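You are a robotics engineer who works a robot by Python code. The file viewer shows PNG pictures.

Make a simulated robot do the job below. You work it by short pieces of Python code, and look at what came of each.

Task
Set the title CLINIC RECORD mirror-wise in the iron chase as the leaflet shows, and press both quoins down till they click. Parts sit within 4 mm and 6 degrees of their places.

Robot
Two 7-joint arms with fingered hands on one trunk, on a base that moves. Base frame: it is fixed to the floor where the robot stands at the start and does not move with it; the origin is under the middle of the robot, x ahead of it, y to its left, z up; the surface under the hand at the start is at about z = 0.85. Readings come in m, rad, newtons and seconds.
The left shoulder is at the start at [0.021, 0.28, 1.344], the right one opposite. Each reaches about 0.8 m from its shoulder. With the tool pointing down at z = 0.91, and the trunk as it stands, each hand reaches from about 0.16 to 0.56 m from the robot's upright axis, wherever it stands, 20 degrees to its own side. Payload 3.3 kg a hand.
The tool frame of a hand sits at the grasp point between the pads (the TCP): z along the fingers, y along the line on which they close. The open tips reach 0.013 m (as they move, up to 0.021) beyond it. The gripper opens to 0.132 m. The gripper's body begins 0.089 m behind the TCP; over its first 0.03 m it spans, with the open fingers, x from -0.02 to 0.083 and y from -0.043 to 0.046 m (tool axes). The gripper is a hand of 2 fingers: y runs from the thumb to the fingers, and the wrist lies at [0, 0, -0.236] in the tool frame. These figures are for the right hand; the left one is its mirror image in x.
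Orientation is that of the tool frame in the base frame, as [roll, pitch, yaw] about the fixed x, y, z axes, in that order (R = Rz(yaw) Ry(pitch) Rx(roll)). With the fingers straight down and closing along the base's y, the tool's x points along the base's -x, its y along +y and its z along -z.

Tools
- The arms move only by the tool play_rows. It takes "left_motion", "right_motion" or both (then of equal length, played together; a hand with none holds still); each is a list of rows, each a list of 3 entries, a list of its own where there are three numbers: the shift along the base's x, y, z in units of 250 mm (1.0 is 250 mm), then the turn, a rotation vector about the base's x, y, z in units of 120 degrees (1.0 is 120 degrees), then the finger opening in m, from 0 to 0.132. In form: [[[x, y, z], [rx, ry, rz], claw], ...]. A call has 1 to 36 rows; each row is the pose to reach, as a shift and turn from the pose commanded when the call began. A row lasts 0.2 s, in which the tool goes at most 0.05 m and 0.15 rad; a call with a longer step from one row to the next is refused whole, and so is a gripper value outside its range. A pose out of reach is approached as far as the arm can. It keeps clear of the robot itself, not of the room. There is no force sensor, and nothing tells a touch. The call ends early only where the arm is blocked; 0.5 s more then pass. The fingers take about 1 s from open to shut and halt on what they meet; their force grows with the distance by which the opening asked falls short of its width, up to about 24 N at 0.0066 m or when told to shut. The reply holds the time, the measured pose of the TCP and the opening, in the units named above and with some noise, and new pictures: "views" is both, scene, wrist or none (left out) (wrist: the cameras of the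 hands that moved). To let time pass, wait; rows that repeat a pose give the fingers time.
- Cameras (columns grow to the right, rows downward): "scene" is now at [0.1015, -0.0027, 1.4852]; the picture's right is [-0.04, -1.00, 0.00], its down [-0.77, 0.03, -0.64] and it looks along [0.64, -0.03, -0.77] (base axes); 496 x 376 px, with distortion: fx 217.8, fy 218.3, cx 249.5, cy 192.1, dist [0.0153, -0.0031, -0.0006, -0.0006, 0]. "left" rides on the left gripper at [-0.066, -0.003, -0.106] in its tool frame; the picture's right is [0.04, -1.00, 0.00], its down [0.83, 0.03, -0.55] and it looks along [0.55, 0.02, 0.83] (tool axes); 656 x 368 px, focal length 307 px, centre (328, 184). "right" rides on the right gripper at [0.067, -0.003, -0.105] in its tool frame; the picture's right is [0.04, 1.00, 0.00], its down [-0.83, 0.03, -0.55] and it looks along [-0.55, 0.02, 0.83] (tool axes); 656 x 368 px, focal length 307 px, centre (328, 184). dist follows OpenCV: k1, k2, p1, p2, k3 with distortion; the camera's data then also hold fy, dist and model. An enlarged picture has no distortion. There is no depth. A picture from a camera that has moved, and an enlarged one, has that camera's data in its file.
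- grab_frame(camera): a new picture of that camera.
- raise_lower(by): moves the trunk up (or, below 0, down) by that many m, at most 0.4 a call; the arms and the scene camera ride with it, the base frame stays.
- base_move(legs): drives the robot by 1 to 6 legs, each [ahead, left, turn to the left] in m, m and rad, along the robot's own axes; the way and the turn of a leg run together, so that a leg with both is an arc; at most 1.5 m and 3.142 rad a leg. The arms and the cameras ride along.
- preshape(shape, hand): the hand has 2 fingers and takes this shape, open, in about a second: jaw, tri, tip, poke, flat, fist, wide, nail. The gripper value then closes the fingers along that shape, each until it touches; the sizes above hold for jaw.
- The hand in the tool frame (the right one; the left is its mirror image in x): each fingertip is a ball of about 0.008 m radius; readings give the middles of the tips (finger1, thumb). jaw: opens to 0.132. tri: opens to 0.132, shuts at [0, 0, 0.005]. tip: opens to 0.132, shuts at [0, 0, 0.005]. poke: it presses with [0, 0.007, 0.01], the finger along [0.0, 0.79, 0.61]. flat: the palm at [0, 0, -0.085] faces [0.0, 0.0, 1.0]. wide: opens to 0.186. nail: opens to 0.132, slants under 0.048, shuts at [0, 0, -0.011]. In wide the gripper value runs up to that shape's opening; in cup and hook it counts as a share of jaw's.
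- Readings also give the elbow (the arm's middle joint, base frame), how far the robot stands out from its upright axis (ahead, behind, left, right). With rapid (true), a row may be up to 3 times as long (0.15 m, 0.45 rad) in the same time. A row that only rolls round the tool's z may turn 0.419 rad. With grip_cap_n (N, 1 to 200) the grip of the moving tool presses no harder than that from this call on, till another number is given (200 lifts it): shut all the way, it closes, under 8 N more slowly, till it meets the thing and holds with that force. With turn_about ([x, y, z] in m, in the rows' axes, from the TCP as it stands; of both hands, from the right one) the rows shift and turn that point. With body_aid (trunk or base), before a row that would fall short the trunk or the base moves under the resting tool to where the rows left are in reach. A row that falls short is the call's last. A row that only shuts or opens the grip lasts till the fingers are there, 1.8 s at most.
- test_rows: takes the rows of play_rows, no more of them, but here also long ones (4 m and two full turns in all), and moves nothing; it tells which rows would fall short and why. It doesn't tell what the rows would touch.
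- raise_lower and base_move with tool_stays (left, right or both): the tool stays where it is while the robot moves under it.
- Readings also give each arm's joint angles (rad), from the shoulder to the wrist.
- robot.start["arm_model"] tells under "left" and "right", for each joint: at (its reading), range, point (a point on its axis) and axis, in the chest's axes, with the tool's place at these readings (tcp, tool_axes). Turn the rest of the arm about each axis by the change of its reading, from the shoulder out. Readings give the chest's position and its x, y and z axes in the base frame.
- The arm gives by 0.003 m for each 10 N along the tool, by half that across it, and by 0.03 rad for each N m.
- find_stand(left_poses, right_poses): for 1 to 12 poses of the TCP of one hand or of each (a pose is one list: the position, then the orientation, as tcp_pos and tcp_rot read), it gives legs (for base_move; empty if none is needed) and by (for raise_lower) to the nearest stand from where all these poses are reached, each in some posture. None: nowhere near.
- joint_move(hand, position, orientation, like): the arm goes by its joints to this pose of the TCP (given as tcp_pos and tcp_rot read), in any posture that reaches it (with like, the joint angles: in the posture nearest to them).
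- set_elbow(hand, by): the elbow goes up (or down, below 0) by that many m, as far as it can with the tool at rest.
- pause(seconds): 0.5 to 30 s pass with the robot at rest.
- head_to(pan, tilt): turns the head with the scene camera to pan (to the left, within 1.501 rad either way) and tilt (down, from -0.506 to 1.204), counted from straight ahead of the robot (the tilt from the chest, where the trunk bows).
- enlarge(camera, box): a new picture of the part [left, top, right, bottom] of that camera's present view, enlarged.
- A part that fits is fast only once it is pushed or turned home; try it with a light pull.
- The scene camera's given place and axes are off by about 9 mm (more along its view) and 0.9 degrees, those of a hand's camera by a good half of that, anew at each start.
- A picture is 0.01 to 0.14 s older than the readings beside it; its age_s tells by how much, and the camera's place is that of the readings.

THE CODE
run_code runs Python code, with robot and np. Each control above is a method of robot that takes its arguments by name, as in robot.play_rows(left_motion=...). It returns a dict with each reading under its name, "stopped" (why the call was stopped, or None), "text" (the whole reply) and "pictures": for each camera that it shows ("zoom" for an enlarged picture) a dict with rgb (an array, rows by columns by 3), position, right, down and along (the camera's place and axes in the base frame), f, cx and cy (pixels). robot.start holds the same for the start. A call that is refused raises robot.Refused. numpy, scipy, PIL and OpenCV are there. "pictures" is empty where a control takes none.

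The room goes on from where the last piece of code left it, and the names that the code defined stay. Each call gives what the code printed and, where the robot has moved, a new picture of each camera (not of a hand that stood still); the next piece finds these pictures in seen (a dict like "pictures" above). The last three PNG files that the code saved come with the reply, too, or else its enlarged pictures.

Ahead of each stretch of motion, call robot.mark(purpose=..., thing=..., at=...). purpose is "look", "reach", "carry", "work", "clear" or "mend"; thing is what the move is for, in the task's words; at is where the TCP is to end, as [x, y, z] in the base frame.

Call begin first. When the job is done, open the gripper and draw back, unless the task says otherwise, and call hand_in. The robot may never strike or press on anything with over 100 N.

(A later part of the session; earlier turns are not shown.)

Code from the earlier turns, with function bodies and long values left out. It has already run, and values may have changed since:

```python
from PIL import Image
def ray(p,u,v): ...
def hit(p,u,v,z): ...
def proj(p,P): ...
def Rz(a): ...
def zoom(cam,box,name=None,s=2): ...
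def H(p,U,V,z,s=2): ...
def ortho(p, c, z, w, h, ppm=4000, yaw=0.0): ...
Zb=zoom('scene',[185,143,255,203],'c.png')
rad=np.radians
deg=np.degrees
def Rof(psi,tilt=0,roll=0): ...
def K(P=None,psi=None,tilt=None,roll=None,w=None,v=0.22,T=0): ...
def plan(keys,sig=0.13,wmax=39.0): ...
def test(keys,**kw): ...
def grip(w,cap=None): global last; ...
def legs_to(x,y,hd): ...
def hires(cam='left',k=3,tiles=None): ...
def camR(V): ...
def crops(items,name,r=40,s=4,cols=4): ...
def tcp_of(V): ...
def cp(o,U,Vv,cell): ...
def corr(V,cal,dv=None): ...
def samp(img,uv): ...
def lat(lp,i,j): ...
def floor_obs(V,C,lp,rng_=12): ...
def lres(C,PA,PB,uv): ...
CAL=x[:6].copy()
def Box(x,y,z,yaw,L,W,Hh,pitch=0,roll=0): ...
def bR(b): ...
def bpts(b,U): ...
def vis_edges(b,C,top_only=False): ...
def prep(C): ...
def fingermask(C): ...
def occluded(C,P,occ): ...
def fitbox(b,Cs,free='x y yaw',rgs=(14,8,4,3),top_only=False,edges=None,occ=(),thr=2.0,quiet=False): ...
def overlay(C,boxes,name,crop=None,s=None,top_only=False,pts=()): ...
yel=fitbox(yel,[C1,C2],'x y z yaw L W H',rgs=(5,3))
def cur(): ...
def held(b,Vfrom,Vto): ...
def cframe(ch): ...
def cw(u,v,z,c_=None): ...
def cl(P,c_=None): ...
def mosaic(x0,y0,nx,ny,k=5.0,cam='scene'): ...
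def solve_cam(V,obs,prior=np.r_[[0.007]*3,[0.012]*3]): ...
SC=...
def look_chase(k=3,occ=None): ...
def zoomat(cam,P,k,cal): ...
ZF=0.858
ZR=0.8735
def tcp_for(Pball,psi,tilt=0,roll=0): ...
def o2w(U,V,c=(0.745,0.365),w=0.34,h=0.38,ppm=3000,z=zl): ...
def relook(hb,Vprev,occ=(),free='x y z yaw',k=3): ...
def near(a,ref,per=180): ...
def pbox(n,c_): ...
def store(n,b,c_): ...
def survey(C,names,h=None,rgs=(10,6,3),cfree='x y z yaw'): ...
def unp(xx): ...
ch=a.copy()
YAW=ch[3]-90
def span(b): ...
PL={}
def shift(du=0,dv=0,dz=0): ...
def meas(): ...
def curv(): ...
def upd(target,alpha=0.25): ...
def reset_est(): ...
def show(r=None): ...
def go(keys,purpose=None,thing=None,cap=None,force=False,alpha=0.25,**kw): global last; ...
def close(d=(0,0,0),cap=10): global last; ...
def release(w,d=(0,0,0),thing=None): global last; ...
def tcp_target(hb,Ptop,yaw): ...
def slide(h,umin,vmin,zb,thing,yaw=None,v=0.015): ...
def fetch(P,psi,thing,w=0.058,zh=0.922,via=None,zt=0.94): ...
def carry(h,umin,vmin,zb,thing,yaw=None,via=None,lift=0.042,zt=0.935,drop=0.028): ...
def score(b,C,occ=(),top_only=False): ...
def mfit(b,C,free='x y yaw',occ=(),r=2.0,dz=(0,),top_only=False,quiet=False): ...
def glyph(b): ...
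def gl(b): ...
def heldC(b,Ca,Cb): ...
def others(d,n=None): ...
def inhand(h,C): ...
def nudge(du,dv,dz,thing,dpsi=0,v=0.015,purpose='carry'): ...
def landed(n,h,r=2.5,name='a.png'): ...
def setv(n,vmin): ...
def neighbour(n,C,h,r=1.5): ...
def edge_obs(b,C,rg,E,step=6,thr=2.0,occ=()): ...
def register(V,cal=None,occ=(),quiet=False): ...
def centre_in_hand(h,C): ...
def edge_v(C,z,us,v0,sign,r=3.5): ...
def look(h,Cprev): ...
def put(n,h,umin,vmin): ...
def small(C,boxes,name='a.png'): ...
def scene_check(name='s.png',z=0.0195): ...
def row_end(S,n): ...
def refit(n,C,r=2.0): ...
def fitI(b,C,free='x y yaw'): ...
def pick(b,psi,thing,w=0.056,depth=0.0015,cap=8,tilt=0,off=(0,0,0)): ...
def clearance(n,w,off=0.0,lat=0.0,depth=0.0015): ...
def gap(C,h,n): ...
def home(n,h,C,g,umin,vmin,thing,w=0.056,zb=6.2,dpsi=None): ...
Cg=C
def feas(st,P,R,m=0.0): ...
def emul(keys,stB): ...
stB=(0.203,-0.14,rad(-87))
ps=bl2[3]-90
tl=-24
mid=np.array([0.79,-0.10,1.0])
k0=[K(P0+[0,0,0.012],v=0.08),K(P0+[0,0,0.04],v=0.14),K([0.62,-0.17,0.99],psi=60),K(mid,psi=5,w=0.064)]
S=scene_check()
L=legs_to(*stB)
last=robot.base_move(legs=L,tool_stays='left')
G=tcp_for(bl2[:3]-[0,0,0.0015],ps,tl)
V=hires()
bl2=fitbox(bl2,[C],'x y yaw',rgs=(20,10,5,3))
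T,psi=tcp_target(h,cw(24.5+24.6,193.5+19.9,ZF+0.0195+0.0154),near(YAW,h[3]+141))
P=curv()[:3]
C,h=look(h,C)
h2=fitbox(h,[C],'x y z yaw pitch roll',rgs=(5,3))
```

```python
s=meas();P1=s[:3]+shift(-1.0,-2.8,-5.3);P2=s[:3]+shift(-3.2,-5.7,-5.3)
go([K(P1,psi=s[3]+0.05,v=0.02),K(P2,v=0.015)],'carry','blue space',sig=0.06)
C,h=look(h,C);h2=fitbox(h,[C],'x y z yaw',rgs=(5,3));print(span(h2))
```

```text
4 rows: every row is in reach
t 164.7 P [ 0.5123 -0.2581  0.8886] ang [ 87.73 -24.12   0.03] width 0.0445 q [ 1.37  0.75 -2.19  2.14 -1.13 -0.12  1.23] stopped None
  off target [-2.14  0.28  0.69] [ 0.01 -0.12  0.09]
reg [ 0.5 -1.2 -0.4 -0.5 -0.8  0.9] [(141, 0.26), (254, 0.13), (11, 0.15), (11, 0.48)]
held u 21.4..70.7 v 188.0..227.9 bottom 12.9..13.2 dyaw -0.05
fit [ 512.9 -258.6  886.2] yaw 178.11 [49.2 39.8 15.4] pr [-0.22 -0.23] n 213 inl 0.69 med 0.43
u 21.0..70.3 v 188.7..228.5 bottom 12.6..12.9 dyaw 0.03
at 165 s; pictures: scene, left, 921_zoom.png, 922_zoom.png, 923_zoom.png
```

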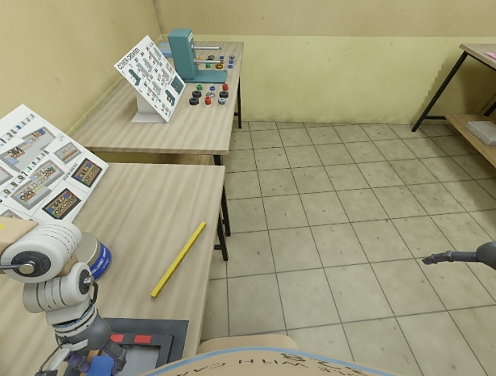

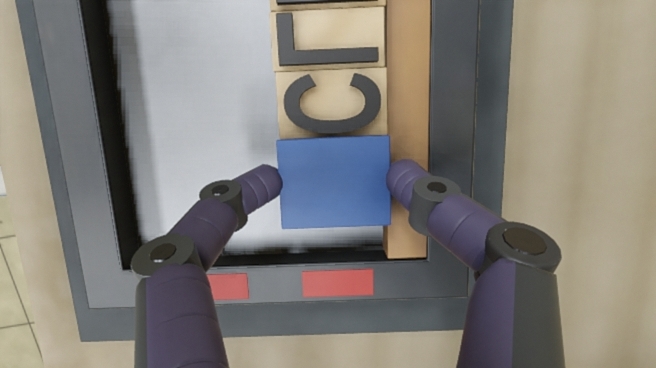

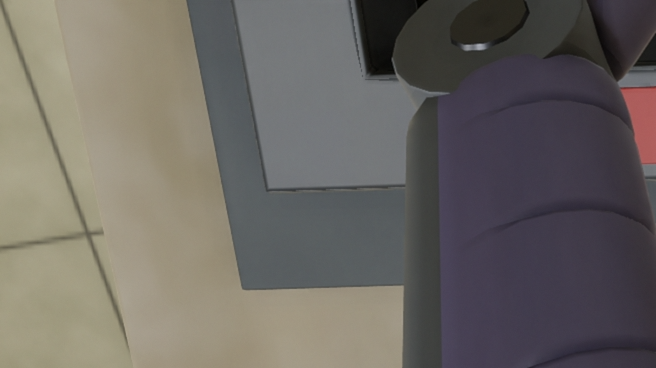

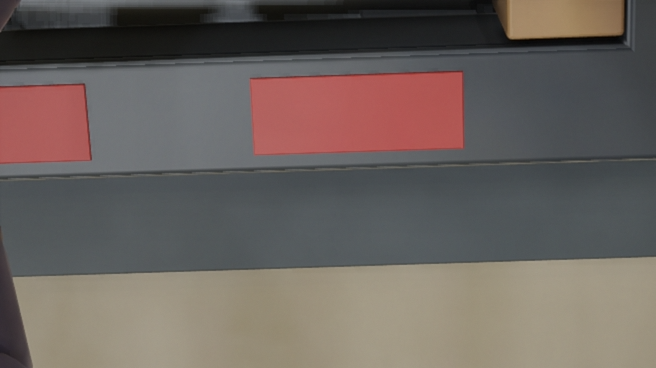

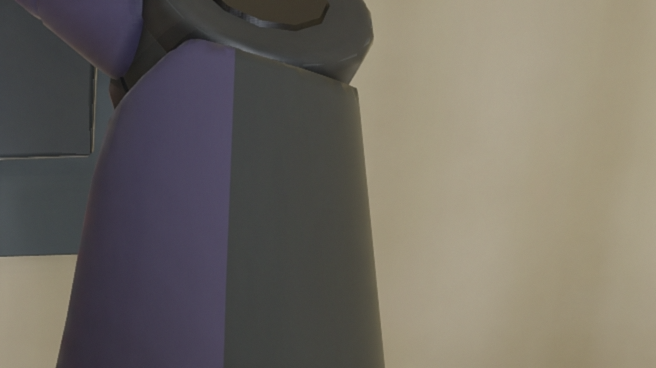

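```python
release(0.056,(0,0,0.0005),'blue space')
C=register(hires());put('blue2',h,21.2,188.8)
b=mfit(PL['blue2'],C,'x y yaw',occ=others(PL,'blue2'),top_only=True);print(span(b));PL['blue2']=b
overlay(C,[b,ch],'a.png',crop=(500,150,1500,850),top_only=True,s=0.9)
Zy=corr(zoom('scene',[130,210,240,305]),SC);y2=fitbox(yel,[Zy],'x y yaw',rgs=(10,5,3))
```

```text
t 165.9 P [ 0.5123 -0.2576  0.8886] ang [ 87.69 -24.18   0.03] width 0.055 q [ 1.37  0.75 -2.19  2.14 -1.13 -0.12  1.23] stopped None
reg [ 0.6 -1.2 -0.3 -0.5 -0.9  0.9] [(138, 0.25), (255, 0.13), (11, 0.15), (11, 0.49)]
fit [ 511.6 -259.1  873.4] yaw -1.76 [49.2 39.8 15.4] pr [0. 0.] n 100 inl 0.91 med 0.19
u 22.3..71.6 v 189.2..229.1 bottom 0.0..0.0 dyaw 0.16
fit [ 400.6 -516.7  865.8] yaw 65.02 [248.4  13.3  15.3] pr [0. 0.] n 177 inl 0.99 med 0.02
at 166 s; pictures: scene, left, a.png
```

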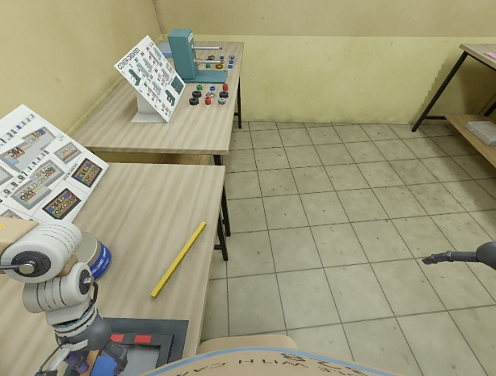

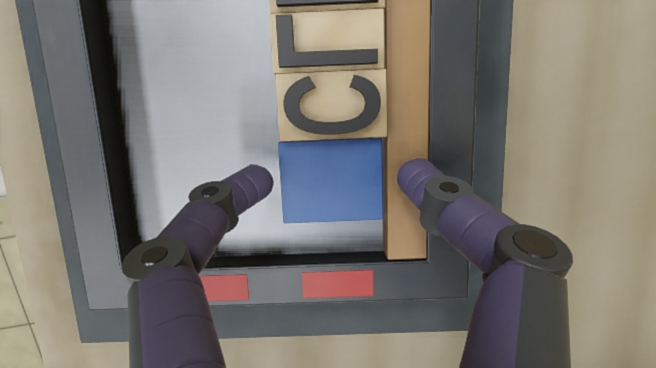

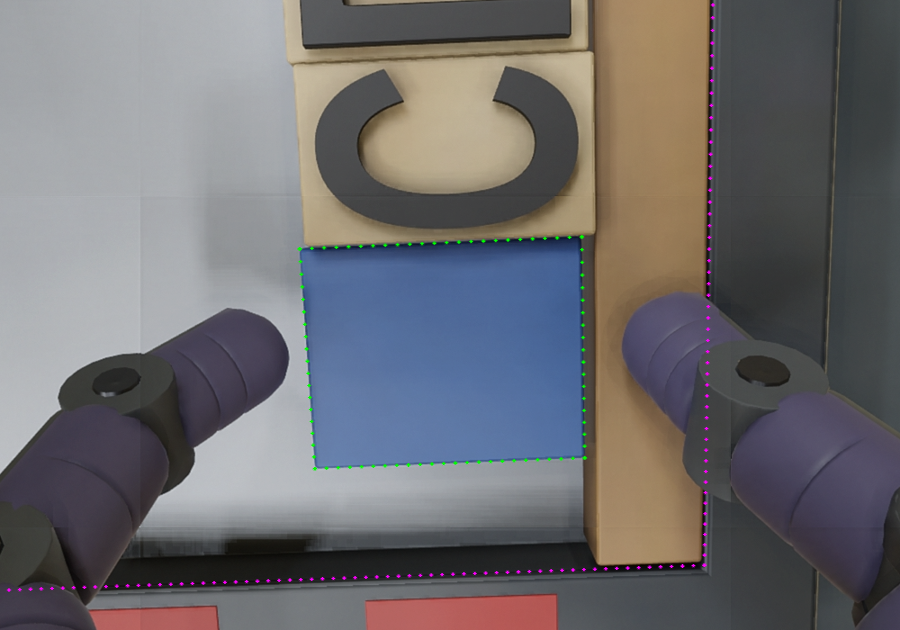

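```python
yel[:2]=0.4018,-0.5166;yel[2]=0.8657;yel[6]=0.0154
P=curv()[:3]
go([K(P+[0,0,0.012],v=0.08),K(P+[-0.005,-0.015,0.04],v=0.14),K([0.43,-0.45,0.93],psi=70,tilt=-3,w=0.032),K([yel[0],yel[1],0.915],psi=65,tilt=0,roll=0),K([yel[0],yel[1],0.9],v=0.1)],'reach','yellow reglet')
C=corr(hires(),CAL);yel=fitbox(yel,[C],'x y yaw',rgs=(14,8,4,3));overlay(C,[yel],'a.png',s=0.5)
```

```text
10 rows: every row is in reach
t 168.3 P [ 0.4017 -0.5152  0.8998] ang [65.28 -0.13  0.04] width 0.0316 q [ 1.5   0.29 -2.06  1.53 -1.05 -0.06  0.76] stopped None
  off target [-0.05  1.43 -0.24] [ 0.28 -0.13  0.04]
fit [ 402.7 -515.1  865.7] yaw 65.10 [248.4  13.3  15.4] pr [0. 0.] n 305 inl 0.96 med 0.27
at 168 s; pictures: scene, left, a.png
```

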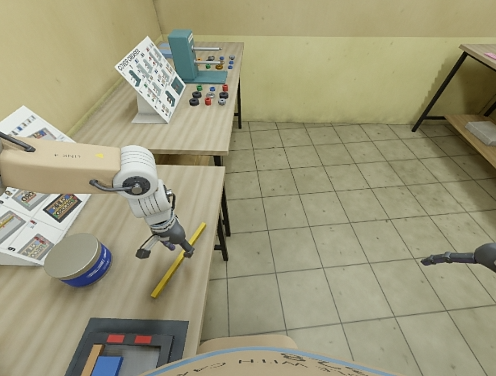

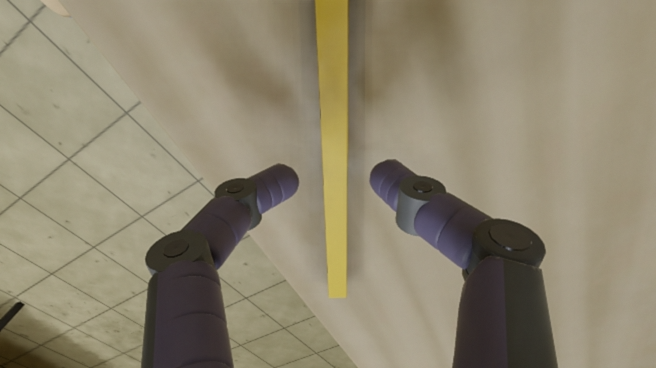

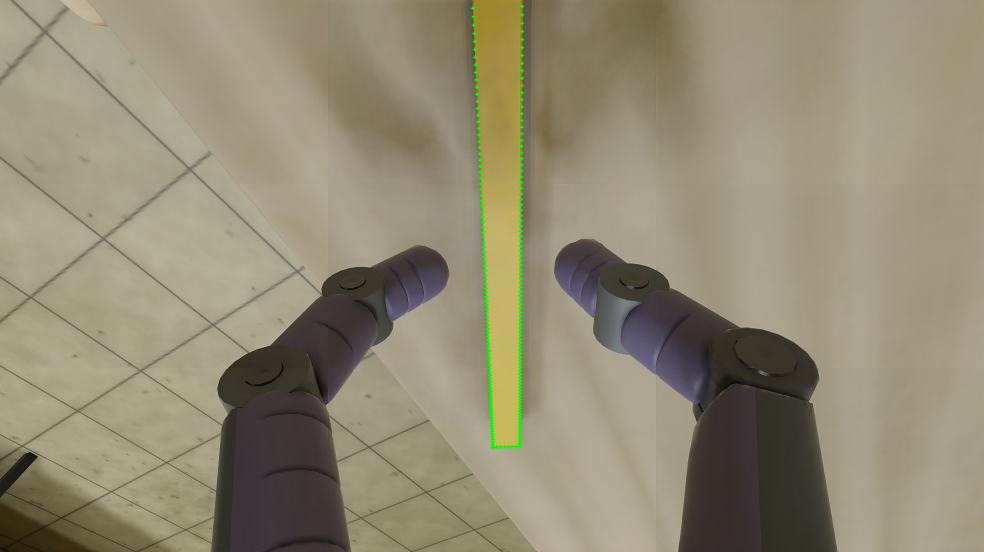

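```python
G=tcp_for(yel[:3]-[0,0,0.0025],yel[3])
go([K(G+[0,0,0.014],psi=yel[3],w=0.026,v=0.08),K(G,v=0.05)],'reach','yellow reglet')
e=G-(cur()[0]+curv()[:3])/2;close(e if np.abs(e).max()>0.0013 else (0,0,0),cap=12)
C=corr(hires(),CAL);h=fitbox(yel,[C],'x y yaw',rgs=(14,8,4,3));print(inhand(h,C))
P=curv()[:3];go([K(P+[0,0,0.02],v=0.08),K(P+[-0.02,0,0.06],v=0.12)],'carry','yellow reglet')
bx,by,bh=last['robot x, y, heading'];d=Rz(-bh)[:2,:2]@np.array([0.177-bx,0.080-by])
robot.mark(purpose='carry',thing='yellow reglet',at=[0.50,-0.175,0.928])
last=robot.base_move(legs=[[float(d[0]),float(d[1]),0],[0,0,float(rad(-62)-bh)]]);reset_est();show();print(last['robot x, y, heading'])
C,h=look(h,C);h2=fitbox(h,[C],'x y z yaw pitch',rgs=(5,3));print(span(h2))
S=scene_check()
```

```text
4 rows: every row is in reach
t 169.5 P [ 0.4019 -0.5152  0.8674] ang [65.22  0.12 -0.04] width 0.0256 q [ 1.42  0.26 -2.09  1.44 -1.   -0.08  0.71] stopped None
  off target [-0.73 -0.06 -0.77] [ 0.12  0.15 -0.05]
t 170.8 P [ 0.4018 -0.5152  0.8675] ang [65.23  0.15 -0.05] width 0.0088 q [ 1.42  0.26 -2.09  1.44 -1.   -0.08  0.71] stopped None
  off [-0.67 -0.01 -0.53]
fit [ 400.5 -515.9  865.7] yaw 65.37 [248.4  13.3  15.4] pr [0. 0.] n 315 inl 0.77 med 0.38
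[ 1.3  0.9 -3.2]
5 rows: every row is in reach
t 172.2 P [ 0.3832 -0.5166  0.9275] ang [65.38  0.2  -0.06] width 0.0088 q [ 1.55  0.25 -2.03  1.57 -1.1  -0.03  0.83] stopped None
  off target [ 0.84 -1.47 -0.35] [ 0.23  0.16 -0.04]
t 175.4 P [ 0.4988 -0.1755  0.9286] ang [89.59  0.09 -0.04] width 0.0086 q [ 1.55  0.25 -2.03  1.57 -1.1  -0.03  0.83] stopped None
[0.182, 0.0868, -1.093]
reg [ 0.  -0.7 -0.9 -0.7 -0.1  0.9] [(175, 0.46), (208, 0.23), (26, 0.49), (48, 1.27)]
held u 52.9..73.6 v 3.8..252.6 bottom 52.5..52.6 dyaw 1.71
fit [ 498.2 -174.   928.1] yaw 89.73 [248.4  13.3  15.4] pr [-0.16 -0.01] n 318 inl 0.94 med 0.22
u 53.0..73.4 v 0.2..249.0 bottom 54.4..55.1 dyaw 1.65
at 175 s; pictures: scene, right, left, s.png
```

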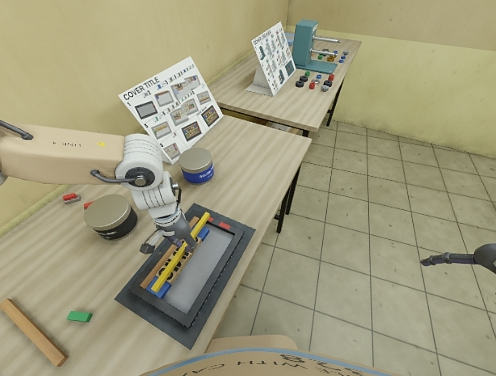

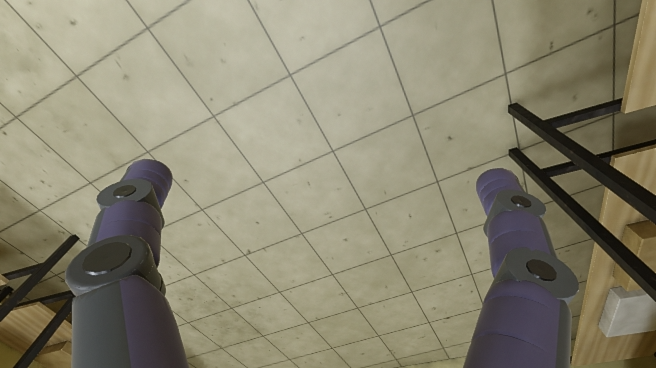

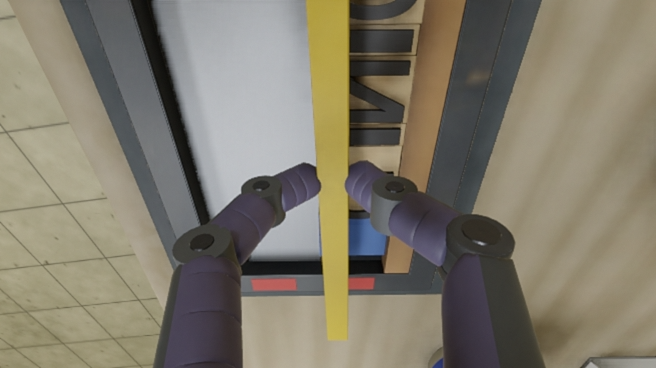

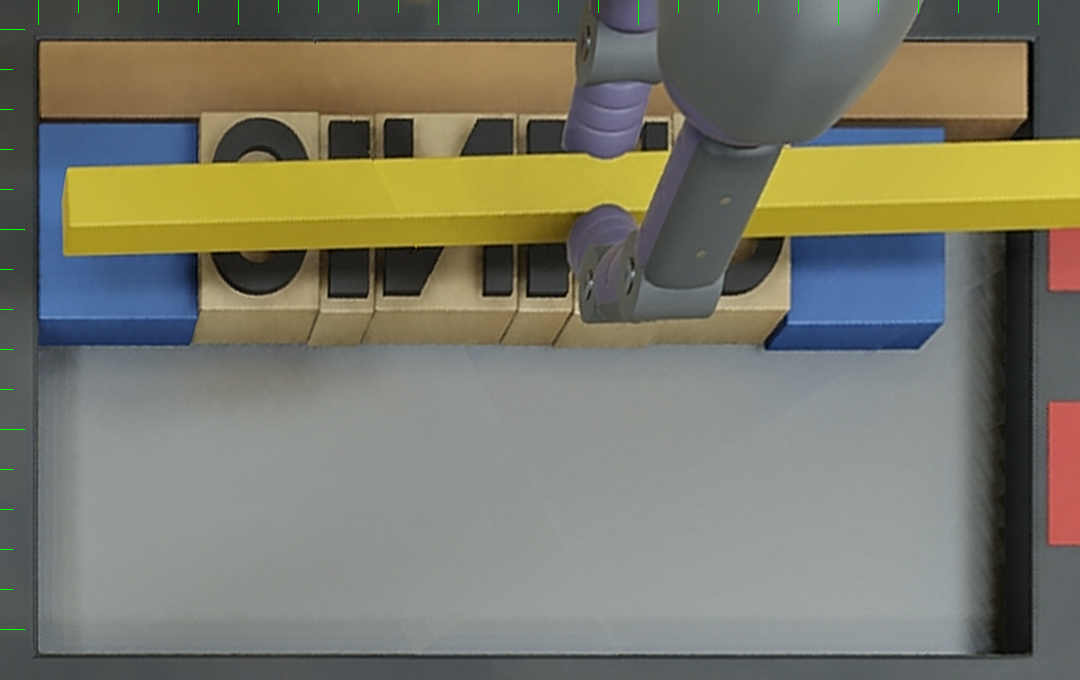

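```python
h=fitbox(h2,[C,S],'x y z yaw pitch',rgs=(6,4,3));print(span(h),inhand(h,C))
for nm,uv in [('k1',(261,186)),('k1 outer',(240,192)),('k1r',(393,186)),('k1r outer',(416,190))]:
    P,R=tcp_of(C['raw']);o_,d_=ray(corr(C['raw'],CAL),uv[0]*3,uv[1]*3);o_=R.T@(o_-P);d_=R.T@d_;print(nm,((o_+d_*(-0.0095-o_[0])/d_[0])*1000).round(1))
T,psi=tcp_target(h,cw(108.5,125.45,ZF+0.0195+0.0154),ch[3])
go([K(T+[0,0,0.016],psi=psi,tilt=0,roll=0,v=0.1),K(T,v=0.05),K(T,T=0.25)],'carry','yellow reglet')
def look2(h,C,free='x y z yaw pitch'):
    C,h=look(h,C);S=register(mosaic(125,200,2,2,6.0),SC,occ=[h],quiet=True)
    h=fitbox(h,[C,S],free,rgs=(6,4,3),occ=others(PL));print(span(h),inhand(h,C));return C,S,h
def ends(S,h,name='a.png'):
    a=proj(S,bpts(h,[[0.5,0,0.3],[-0.5,0,0.3]]));crops([(S,*a[0]),(S,*a[1])],name,r=55,s=4,cols=2)
C,S,h=look2(h,C);ends(S,h)
```

```text
fit [ 498.2 -176.9  926.7] yaw 89.75 [248.4  13.3  15.4] pr [-0.19 -0.01] n 562 inl 0.75 med 0.49
u 52.9..73.4 v 3.0..251.8 bottom 52.9..53.7 dyaw 1.67 [ 0.6  0.7 -4. ]
k1 [ -9.5  28.6 -12. ]
k1 outer [ -9.5  35.9 -15.6]
k1r [ -9.5 -21.5 -14.9]
k1r outer [ -9.5 -29.4 -18. ]
7 rows: every row is in reach
t 177.7 P [ 0.4549 -0.1721  0.8932] ang [88.    0.23  0.  ] width 0.0086 q [ 1.45  0.14 -2.04  1.52 -1.08 -0.1   0.87] stopped None
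  off target [ 1.33 -0.04 -1.67] [0.08 0.23 0.  ]
reg [-0.2 -0.4  1.  -0.1  0.8  0.7] [(203, 1.25), (155, 0.09), (34, 0.29), (21, 0.45)]
held u 100.8..114.4 v 0.8..249.3 bottom 19.5..19.9 dyaw 0.07
fit [ 453.9 -172.2  893.3] yaw 88.14 [248.4  13.3  15.4] pr [0.04 0.09] n 546 inl 0.96 med 0.26
u 100.8..114.4 v 0.0..248.5 bottom 19.8..20.0 dyaw 0.07 [-0.3  0.8 -4.2]
at 178 s; pictures: scene, left, a.png
```

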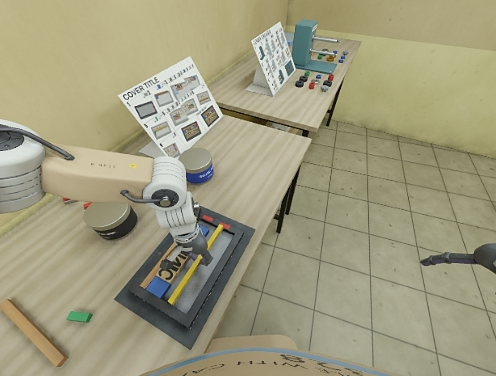

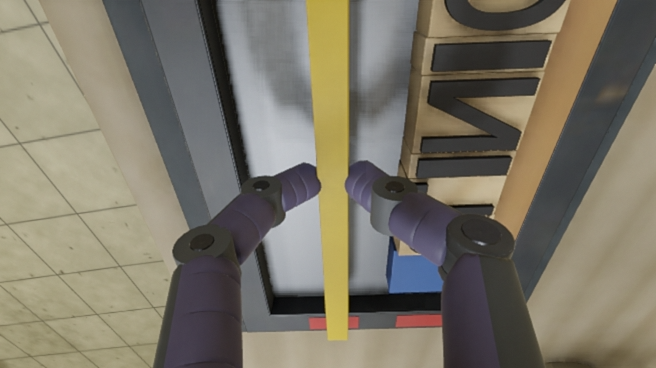

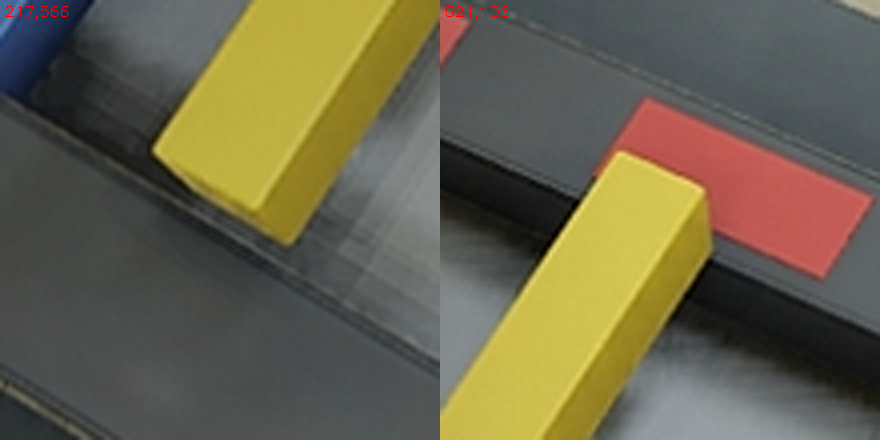

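```python
s=curv();m=meas();print((cl(s[:3])-cl(m[:3])).round(1))
T=m[:3]+shift(0.3,1.0,0)
go([K(T+shift(0,0,-2.5),psi=m[3]-0.07,tilt=m[4]-0.04,v=0.015),K(T+shift(0,0,-8.5),v=0.02)],'carry','yellow reglet',sig=0.08)
C,S,h=look2(h,C);ends(S,h)
```

```text
[1.  0.  1.3]
4 rows: every row is in reach
t 178.9 P [ 0.4543 -0.173   0.8849] ang [88.14  0.3   0.05] width 0.0086 q [ 1.43  0.13 -2.05  1.5  -1.06 -0.11  0.86] stopped None
  off target [-0.29  0.05  0.28] [0.22 0.11 0.05]
reg [ 0.2 -0.1  0.6  0.8  0.4 -0.3] [(182, 0.77), (150, 0.13), (33, 0.25), (28, 0.65)]
held u 100.8..114.8 v 0.6..249.1 bottom 11.2..11.4 dyaw 0.15
fit [ 453.6 -174.   885.2] yaw 88.24 [248.4  13.3  15.4] pr [1.44 0.12] n 546 inl 0.89 med 0.46
u 100.7..114.8 v 1.9..250.7 bottom 8.6..14.9 dyaw 0.16 [ 0.9  0.8 -4.6]
at 179 s; pictures: scene, left, a.png
```

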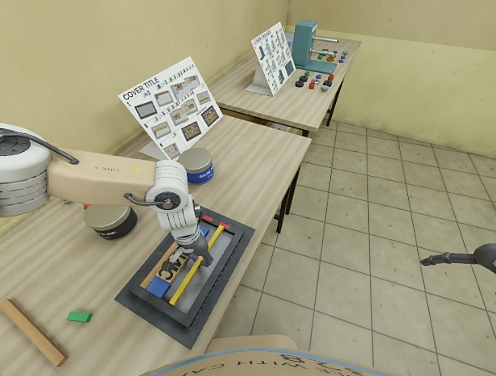

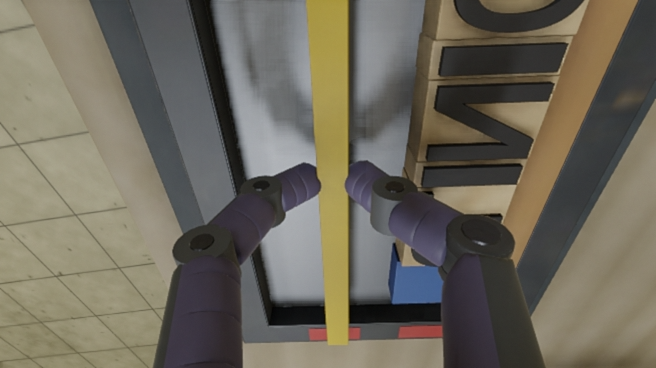

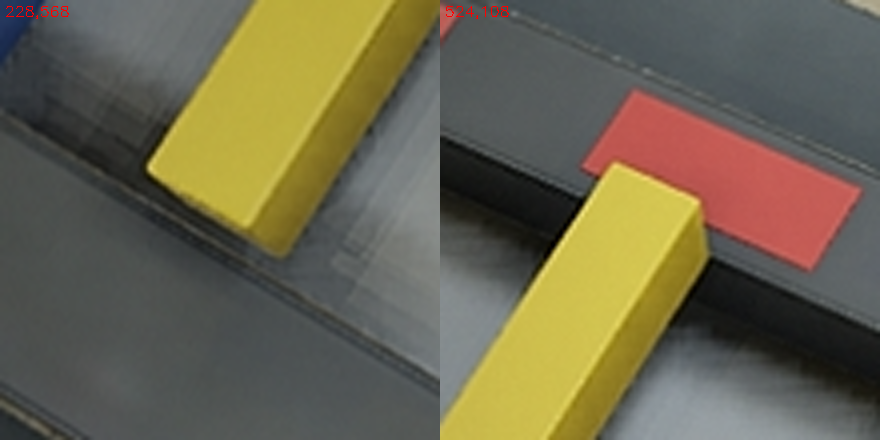

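```python
s=curv()
go([K(s[:3]+shift(0,-1.6,0),v=0.008),K(s[:3]+shift(0,-1.6,0),T=0.2),K(s[:3]+shift(0,-1.5,-4),tilt=s[4]-1.3,v=0.012),K(s[:3]+shift(0,-1.2,-10.3),v=0.02)],'mend','yellow reglet',sig=0.07)
C,S,h=look2(h,C);ends(S,h)
```

```text
6 rows: every row is in reach
t 180.4 P [ 0.4549 -0.1709  0.8731] ang [88.11 -1.34 -0.  ] width 0.0088 q [ 1.41  0.11 -2.06  1.43 -1.06 -0.08  0.83] stopped None
  off target [ 0.4   0.98 -1.34] [ 0.13 -0.26 -0.01]
reg [ 0.2 -0.2  1.4 -0.4 -0.3  0.3] [(234, 0.43), (80, 0.04), (31, 0.19), (44, 0.35)]
held u 100.0..114.1 v -0.2..248.4 bottom 0.4..1.0 dyaw 0.17
fit [ 454.6 -171.9  873.5] yaw 88.11 [248.4  13.3  15.4] pr [-0.11  0.02] n 541 inl 0.91 med 0.35
u 100.1..113.5 v -0.3..248.2 bottom -0.1..0.3 dyaw 0.03 [ 0.9  0.5 -4.1]
at 180 s; pictures: scene, left, a.png
```

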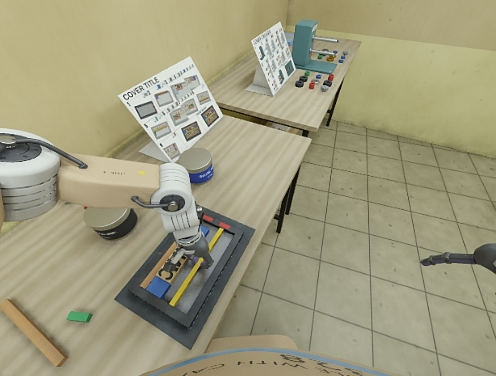

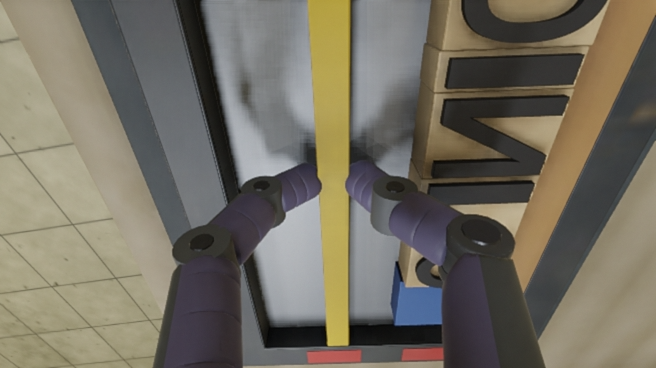

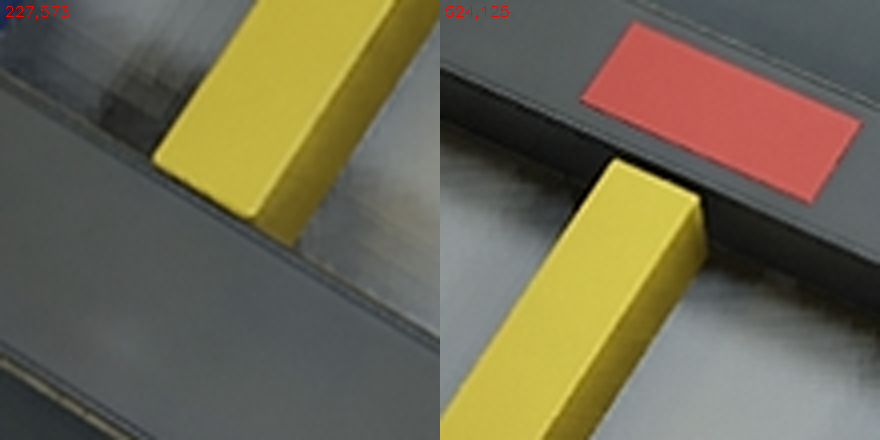

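```python
release(0.018,(0,0,0.0005),'yellow reglet')
def tcp_tip(Ptip,w,side,psi,tilt=0,roll=0):
    R=Rof(psi,tilt,roll);return np.array(Ptip)-R@np.array([0,side*(w/2+0.008),0.0047])
psi=ch[3];w=0.056;rl=-19
print(Rof(psi,0,rl)[:,1])   # tool +y points to the near side
P=curv()[:3];v0=124.5
A1=tcp_tip(cw(127,v0,ZF+0.022),w,1,psi,0,rl);A2=tcp_tip(cw(125,v0,ZF+0.0118),w,1,psi,0,rl);A3=tcp_tip(cw(72+13.3+7.5,v0,ZF+0.0118),w,1,psi,0,rl)
ks=[K(P+[0,0,0.024],v=0.07,tilt=0),K(A1+[0,0,0.004],psi=psi,roll=rl,w=w,v=0.08),K(A2,v=0.04),K(A3,v=0.035)]
s0,SS=plan(ks,sig=0.08)
for s in SS:
    R=Rof(*s[3:6]);print(cl(s[:3]+R@[0,s[6]/2+0.008,0.0047]).round(0),cl(s[:3]+R@[0,-s[6]/2-0.008,0.0047]).round(0))
test(ks,sig=0.08)
```

```text
t 181.6 P [ 0.4549 -0.1711  0.8733] ang [88.1  -1.3  -0.02] width 0.017 q [ 1.41  0.11 -2.06  1.43 -1.06 -0.08  0.83] stopped None
[-0.945   0.0317 -0.3256]
[124. 123.  20.] [ 90. 123.  20.]
[124. 124.  32.] [ 89. 124.  32.]
[125. 124.  34.] [ 80. 124.  38.]
[127. 124.  30.] [ 68. 124.  44.]
[127. 124.  25.] [ 60. 124.  47.]
[126. 124.  17.] [ 58. 125.  41.]
[123. 124.  12.] [ 55. 125.  36.]
[117. 124.  12.] [ 49. 125.  35.]
[110. 124.  12.] [ 42. 125.  35.]
[104. 124.  12.] [ 36. 125.  35.]
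[ 97. 124.  12.] [ 29. 125.  35.]
[ 93. 124.  12.] [ 25. 125.  35.]
12 rows: every row is in reach
at 182 s; pictures: scene, left
```

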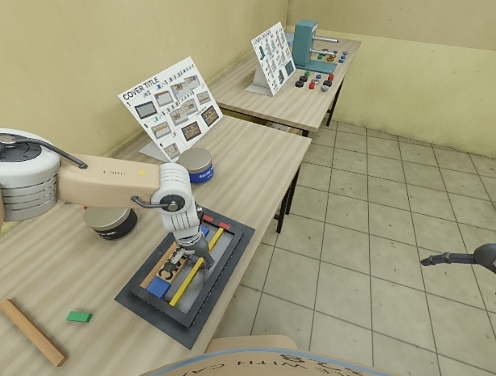

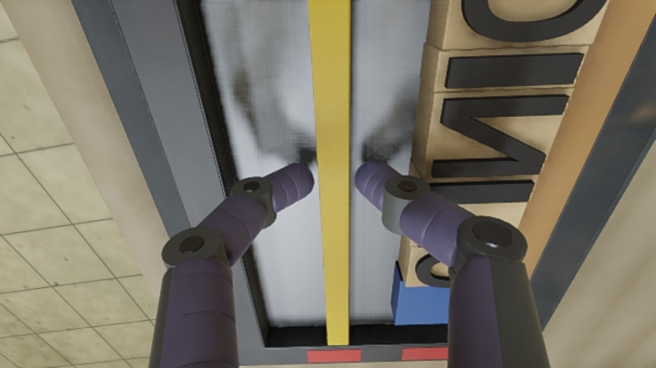

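```python
for k in ks[2:]:k['P']=k['P']+[0,0,0.0007]
go(ks,'work','yellow reglet',sig=0.08)
C=register(hires());S=scene_check(z=0.0154)
y=Box(*cw(79,124.4,ZF+0.0154),ch[3],0.2484,0.0133,0.0154)
y=fitbox(y,[S],'x y yaw',rgs=(14,8,4,3),occ=others(PL));print(span(y));y2=fitbox(y,[C],'x y yaw',rgs=(8,4,3),occ=others(PL));print(span(y2))
```

```text
12 rows: every row is in reach
t 184.3 P [ 0.5009 -0.1739  0.8865] ang [ 88.15   0.16 -18.75] width 0.0548 q [ 1.45 -0.06 -2.18  1.41 -1.24 -0.22  1.02] stopped None
  off target [-0.18  0.15 -0.11] [0.08 0.16 0.25]
reg [-0.2 -0.7 -0.4  0.4  0.2  0.4] [(194, 1.22), (121, 0.19), (53, 0.27), (33, 0.0)]
fit [ 482.7 -174.6  873.4] yaw 87.62 [248.4  13.3  15.4] pr [0. 0.] n 213 inl 0.96 med 0.24
u 71.0..86.3 v 1.5..250.0 bottom 0.0..0.0 dyaw -0.45
fit [ 482.9 -173.5  873.4] yaw 87.63 [248.4  13.3  15.4] pr [0. 0.] n 461 inl 0.81 med 0.20
u 70.9..86.1 v 0.3..248.8 bottom 0.0..0.0 dyaw -0.44
at 184 s; pictures: scene, left, s.png
```

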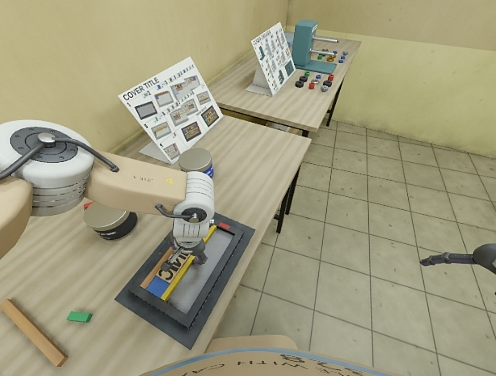

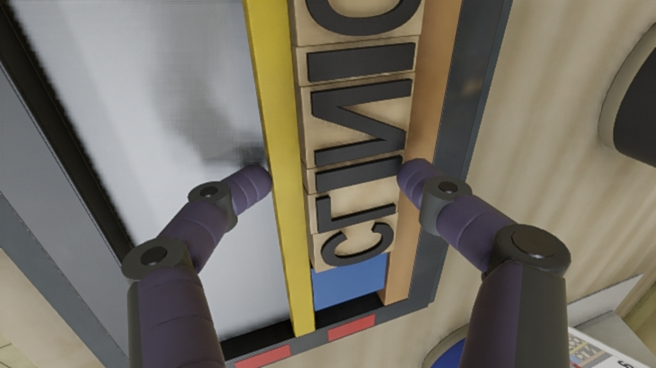

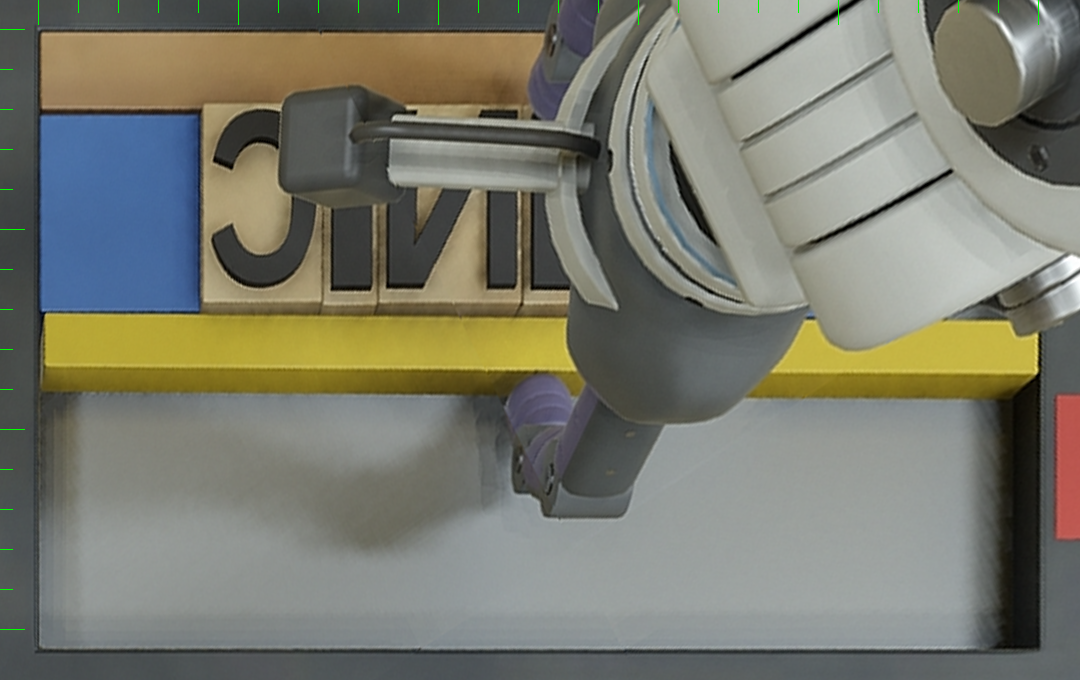

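```python
go([K(curv()[:3]+shift(-2.6,0,0),v=0.012)],'work','yellow reglet',sig=0.07)
S=scene_check(z=0.0154);y=fitbox(y,[S],'x y yaw',rgs=(8,4,3),occ=others(PL));print(span(y));PL['yellow']=y
Zbc=corr(Zb,SC);gg=np.array([H(Zbc,*c_,0.8657) for c_ in [(472,481),(527,465),(576,574),(519,590)]]);print(np.linalg.norm(gg-np.roll(gg,1,0),axis=1))
g1=Box(*gg.mean(0),deg(np.arctan2(*(gg[0]+gg[1]-gg[2]-gg[3])[1::-1])),0.0492,0.0175,0.0154)
Zg=corr(zoom('scene',[50,293,110,338]),SC)
g1=fitbox(g1,[Zbc,Zg],'x y yaw W',rgs=(8,5,3))
gg=np.array([hit(Cg,u*3,v*3,0.8657) for u,v in [(224,337),(278,333),(276,344),(225,349)]]);print(gg)
g2=Box(*gg.mean(0),deg(np.arctan2(*(gg[1]+gg[2]-gg[0]-gg[3])[1::-1])),0.0492,0.0175,0.0154)
g2=mfit(g2,Cg,'x y yaw',r=6)
P=curv()[:3]
for ps,tl in [(g2[3]+90,0),(g2[3]+90,20),(g2[3]+270,-20),(g2[3]+270,-30)]:
    G=tcp_for(g2[:3],ps,tl);print(round(ps),tl,end=' ');test([K(P+[0,0,0.05]),K([0.62,0.0,0.94],roll=0),K([0.66,0.3,0.93],psi=(88+ps)/2),K([0.55,0.42,0.92],tilt=tl),K(G+[0,0,0.035],psi=ps),K(G)])
```

```text
2 rows: every row is in reach
t 184.9 P [ 0.5025 -0.1737  0.8871] ang [ 88.17   0.13 -18.74] width 0.0554 q [ 1.45 -0.05 -2.18  1.41 -1.24 -0.22  1.01] stopped None
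  off target [-1.13  0.36  0.47] [0.08 0.09 0.2 ]
fit [ 484.  -174.8  873.4] yaw 88.06 [248.4  13.3  15.4] pr [0. 0.] n 208 inl 0.97 med 0.26
u 70.7..84.1 v 1.6..250.0 bottom 0.0..0.0 dyaw -0.02
[0.048  0.0178 0.0484 0.0177]
fit [655.3  65.2 865.7] yaw 18.82 [49.2 18.  15.4] pr [0. 0.] n 155 inl 0.95 med 0.25
[[0.3898 0.3423 0.8657]
 [0.4273 0.306  0.8657]
 [0.4103 0.2967 0.8657]
 [0.3715 0.331  0.8657]]
fit [396.7 317.6 865.7] yaw -42.74 [49.2 17.5 15.4] pr [0. 0.] n 101 inl 0.98 med 0.26
47 0 23 rows: left hand would fall short: row 18, 19, 20, 21, 22, 23 (row 18: joint 2, 3 at its end (1 is at the shoulder); short by 0.007 m and 0.0 rad; another posture of the arm reaches the last pose; with body_aid the robot looks for a place from which the rows are in reach)
47 20 23 rows: left hand would fall short: row 19, 20, 21, 22, 23 (row 19: joint 2, 3 at its end (1 is at the shoulder); short by 0.028 m and 0.052 rad; another posture of the arm reaches the last pose; with body_aid the robot looks for a place from which the rows are in reach)
227 -20 30 rows: left hand would fall short: row 26, 27, 28, 29, 30 (row 26: joint 2, 3 at its end (1 is at the shoulder); short by 0.012 m and 0.07 rad; another posture of the arm reaches the last pose; with body_aid the robot looks for a place from which the rows are in reach)
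227 -30 30 rows: left hand would fall short: row 27, 28, 29, 30 (row 27: joint 2, 3 at its end (1 is at the shoulder); short by 0.013 m and 0.087 rad; another posture of the arm reaches the last pose; with body_aid the robot looks for a place from which the rows are in reach)
at 185 s; pictures: scene, s.png
```

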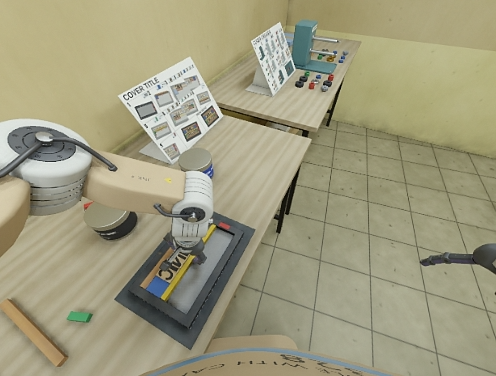

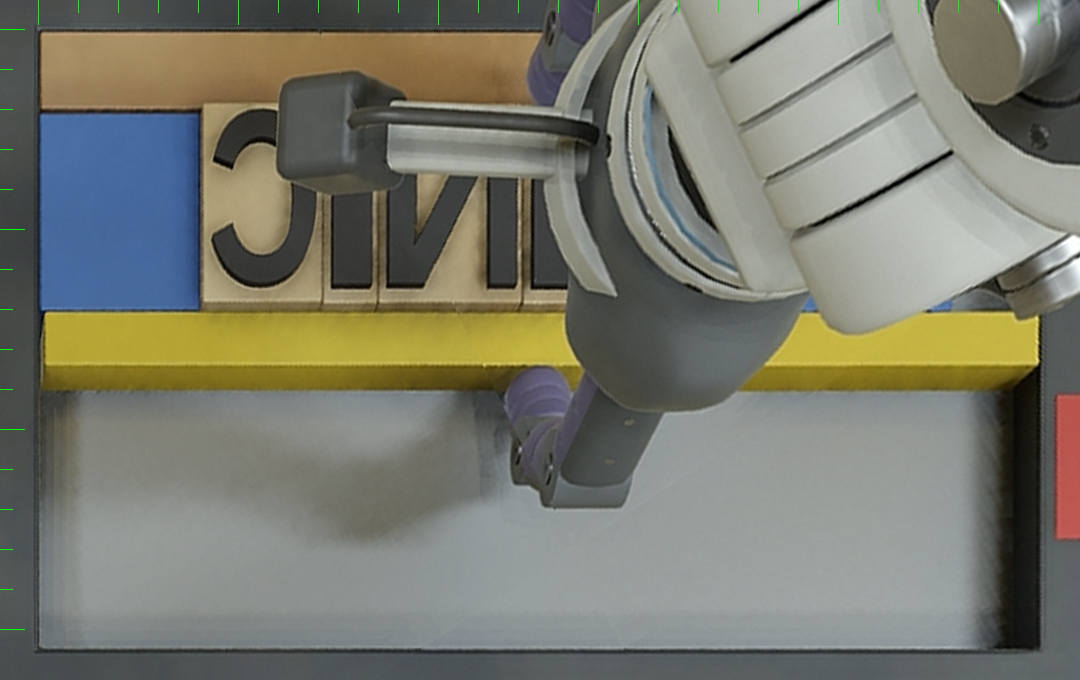

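```python
go([K(curv()[:3]+shift(-1.5,0,0),v=0.01)],'work','yellow reglet',sig=0.07,alpha=0.1)
M=mosaic(125,200,2,2,6.0);S=register(M,SC);y=fitbox(y,[S],'x y yaw',rgs=(8,4,3),occ=others(PL,'yellow'));print(span(y));PL['yellow']=y
C=register(hires());y2=fitbox(y,[C],'x y yaw',rgs=(8,4,3),occ=others(PL,'yellow'));print(span(y2))
Image.fromarray(ortho(S,cw(45,25,0)[:2],ZF+0.0154,0.07,0.11,7000,rad(YAW))).save('a.png')
```

```text
2 rows: every row is in reach
t 185.7 P [ 0.5058 -0.1741  0.8867] ang [ 88.16   0.21 -18.71] width 0.056 q [ 1.45 -0.04 -2.18  1.41 -1.23 -0.22  1.01] stopped None
  off target [ 0.89 -0.12 -0.07] [0.05 0.15 0.18]
reg [ 0.9 -0.  -0.1 -0.6 -1.1  1. ] [(140, 1.26), (147, 0.51), (7, 0.75), (23, 0.74)]
fit [ 484.9 -174.8  873.4] yaw 88.05 [248.4  13.3  15.4] pr [0. 0.] n 181 inl 0.97 med 0.24
u 69.7..83.1 v 1.6..250.0 bottom 0.0..0.0 dyaw -0.02
reg [-0.6 -0.1  0.4  0.9  0.1 -0.3] [(195, 1.02), (116, 0.24), (47, 0.27), (42, 0.24)]
fit [ 485.  -173.7  873.4] yaw 88.10 [248.4  13.3  15.4] pr [0. 0.] n 329 inl 0.98 med 0.01
u 69.7..83.1 v 0.5..248.9 bottom 0.0..0.0 dyaw 0.02
at 186 s; pictures: scene, a.png
```

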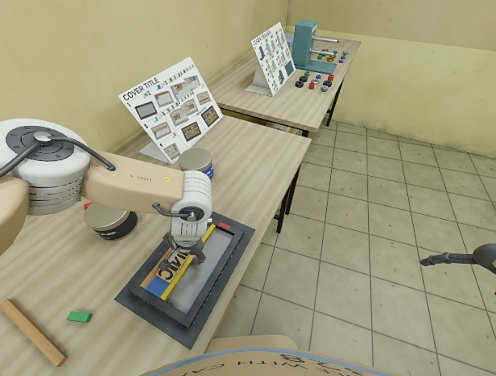

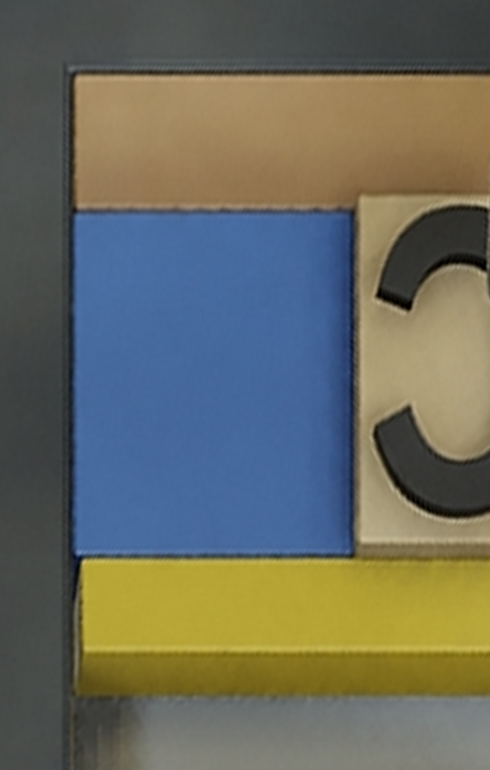

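```python
for n in ['blue1','C1','I1','N','I2','L','C2','blue2']:
    q=cl(PL[n][:3]);PL[n][:3]=cw(44.9,q[1],PL[n][2]);PL[n][3]=YAW
PL['bar1'][:3]=cw(10.4,125,ZR);PL['bar1'][3]=ch[3]
g1[5]=g2[5]=0.0178
P=curv()[:3];psi=g1[3]+90
go([K(P+shift(3,0,3),v=0.04),K(P+shift(3,0,35),v=0.12),K([0.62,0.02,0.925],psi=103,roll=-2,w=0.06),K([g1[0],g1[1],0.918],psi=psi,roll=0),K([g1[0],g1[1],0.905],v=0.1)],'reach','green space')
C=corr(hires(),CAL);g1=mfit(g1,C,'x y yaw',r=2.5);fitbox(g1,[C],'x y yaw L W H',rgs=(4,3));small(C,[g1])
S=scene_check(z=0.0154);cc=fitbox(ch,[S],'x y yaw',rgs=(5,3),top_only=True,occ=others(PL));print(span(cc))
```

```text
11 rows: every row is in reach
t 188.9 P [0.6559 0.0648 0.9027] ang [108.67   0.2   -0.22] width 0.0585 q [ 1.48  1.24 -2.14  2.08 -1.   -0.34  0.61] stopped None
  off target [ 0.6  -0.41 -2.28] [-0.16  0.12 -0.22]
fit [657.1  66.8 865.7] yaw 19.11 [49.2 17.8 15.4] pr [0. 0.] n 170 inl 0.94 med 0.26
fit [657.1  66.8 865.7] yaw 19.10 [49.3 17.9 15.4] pr [0. 0.] n 174 inl 0.95 med 0.24
fit [ 484.3 -174.6  872.5] yaw 88.03 [250.9 155.4  16. ] pr [0. 0.] n 156 inl 0.98 med 0.15
u -0.8..154.8 v 0.2..251.2 bottom -1.5..-1.5 dyaw -0.04
at 189 s; pictures: scene, left, a.png, s.png
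```

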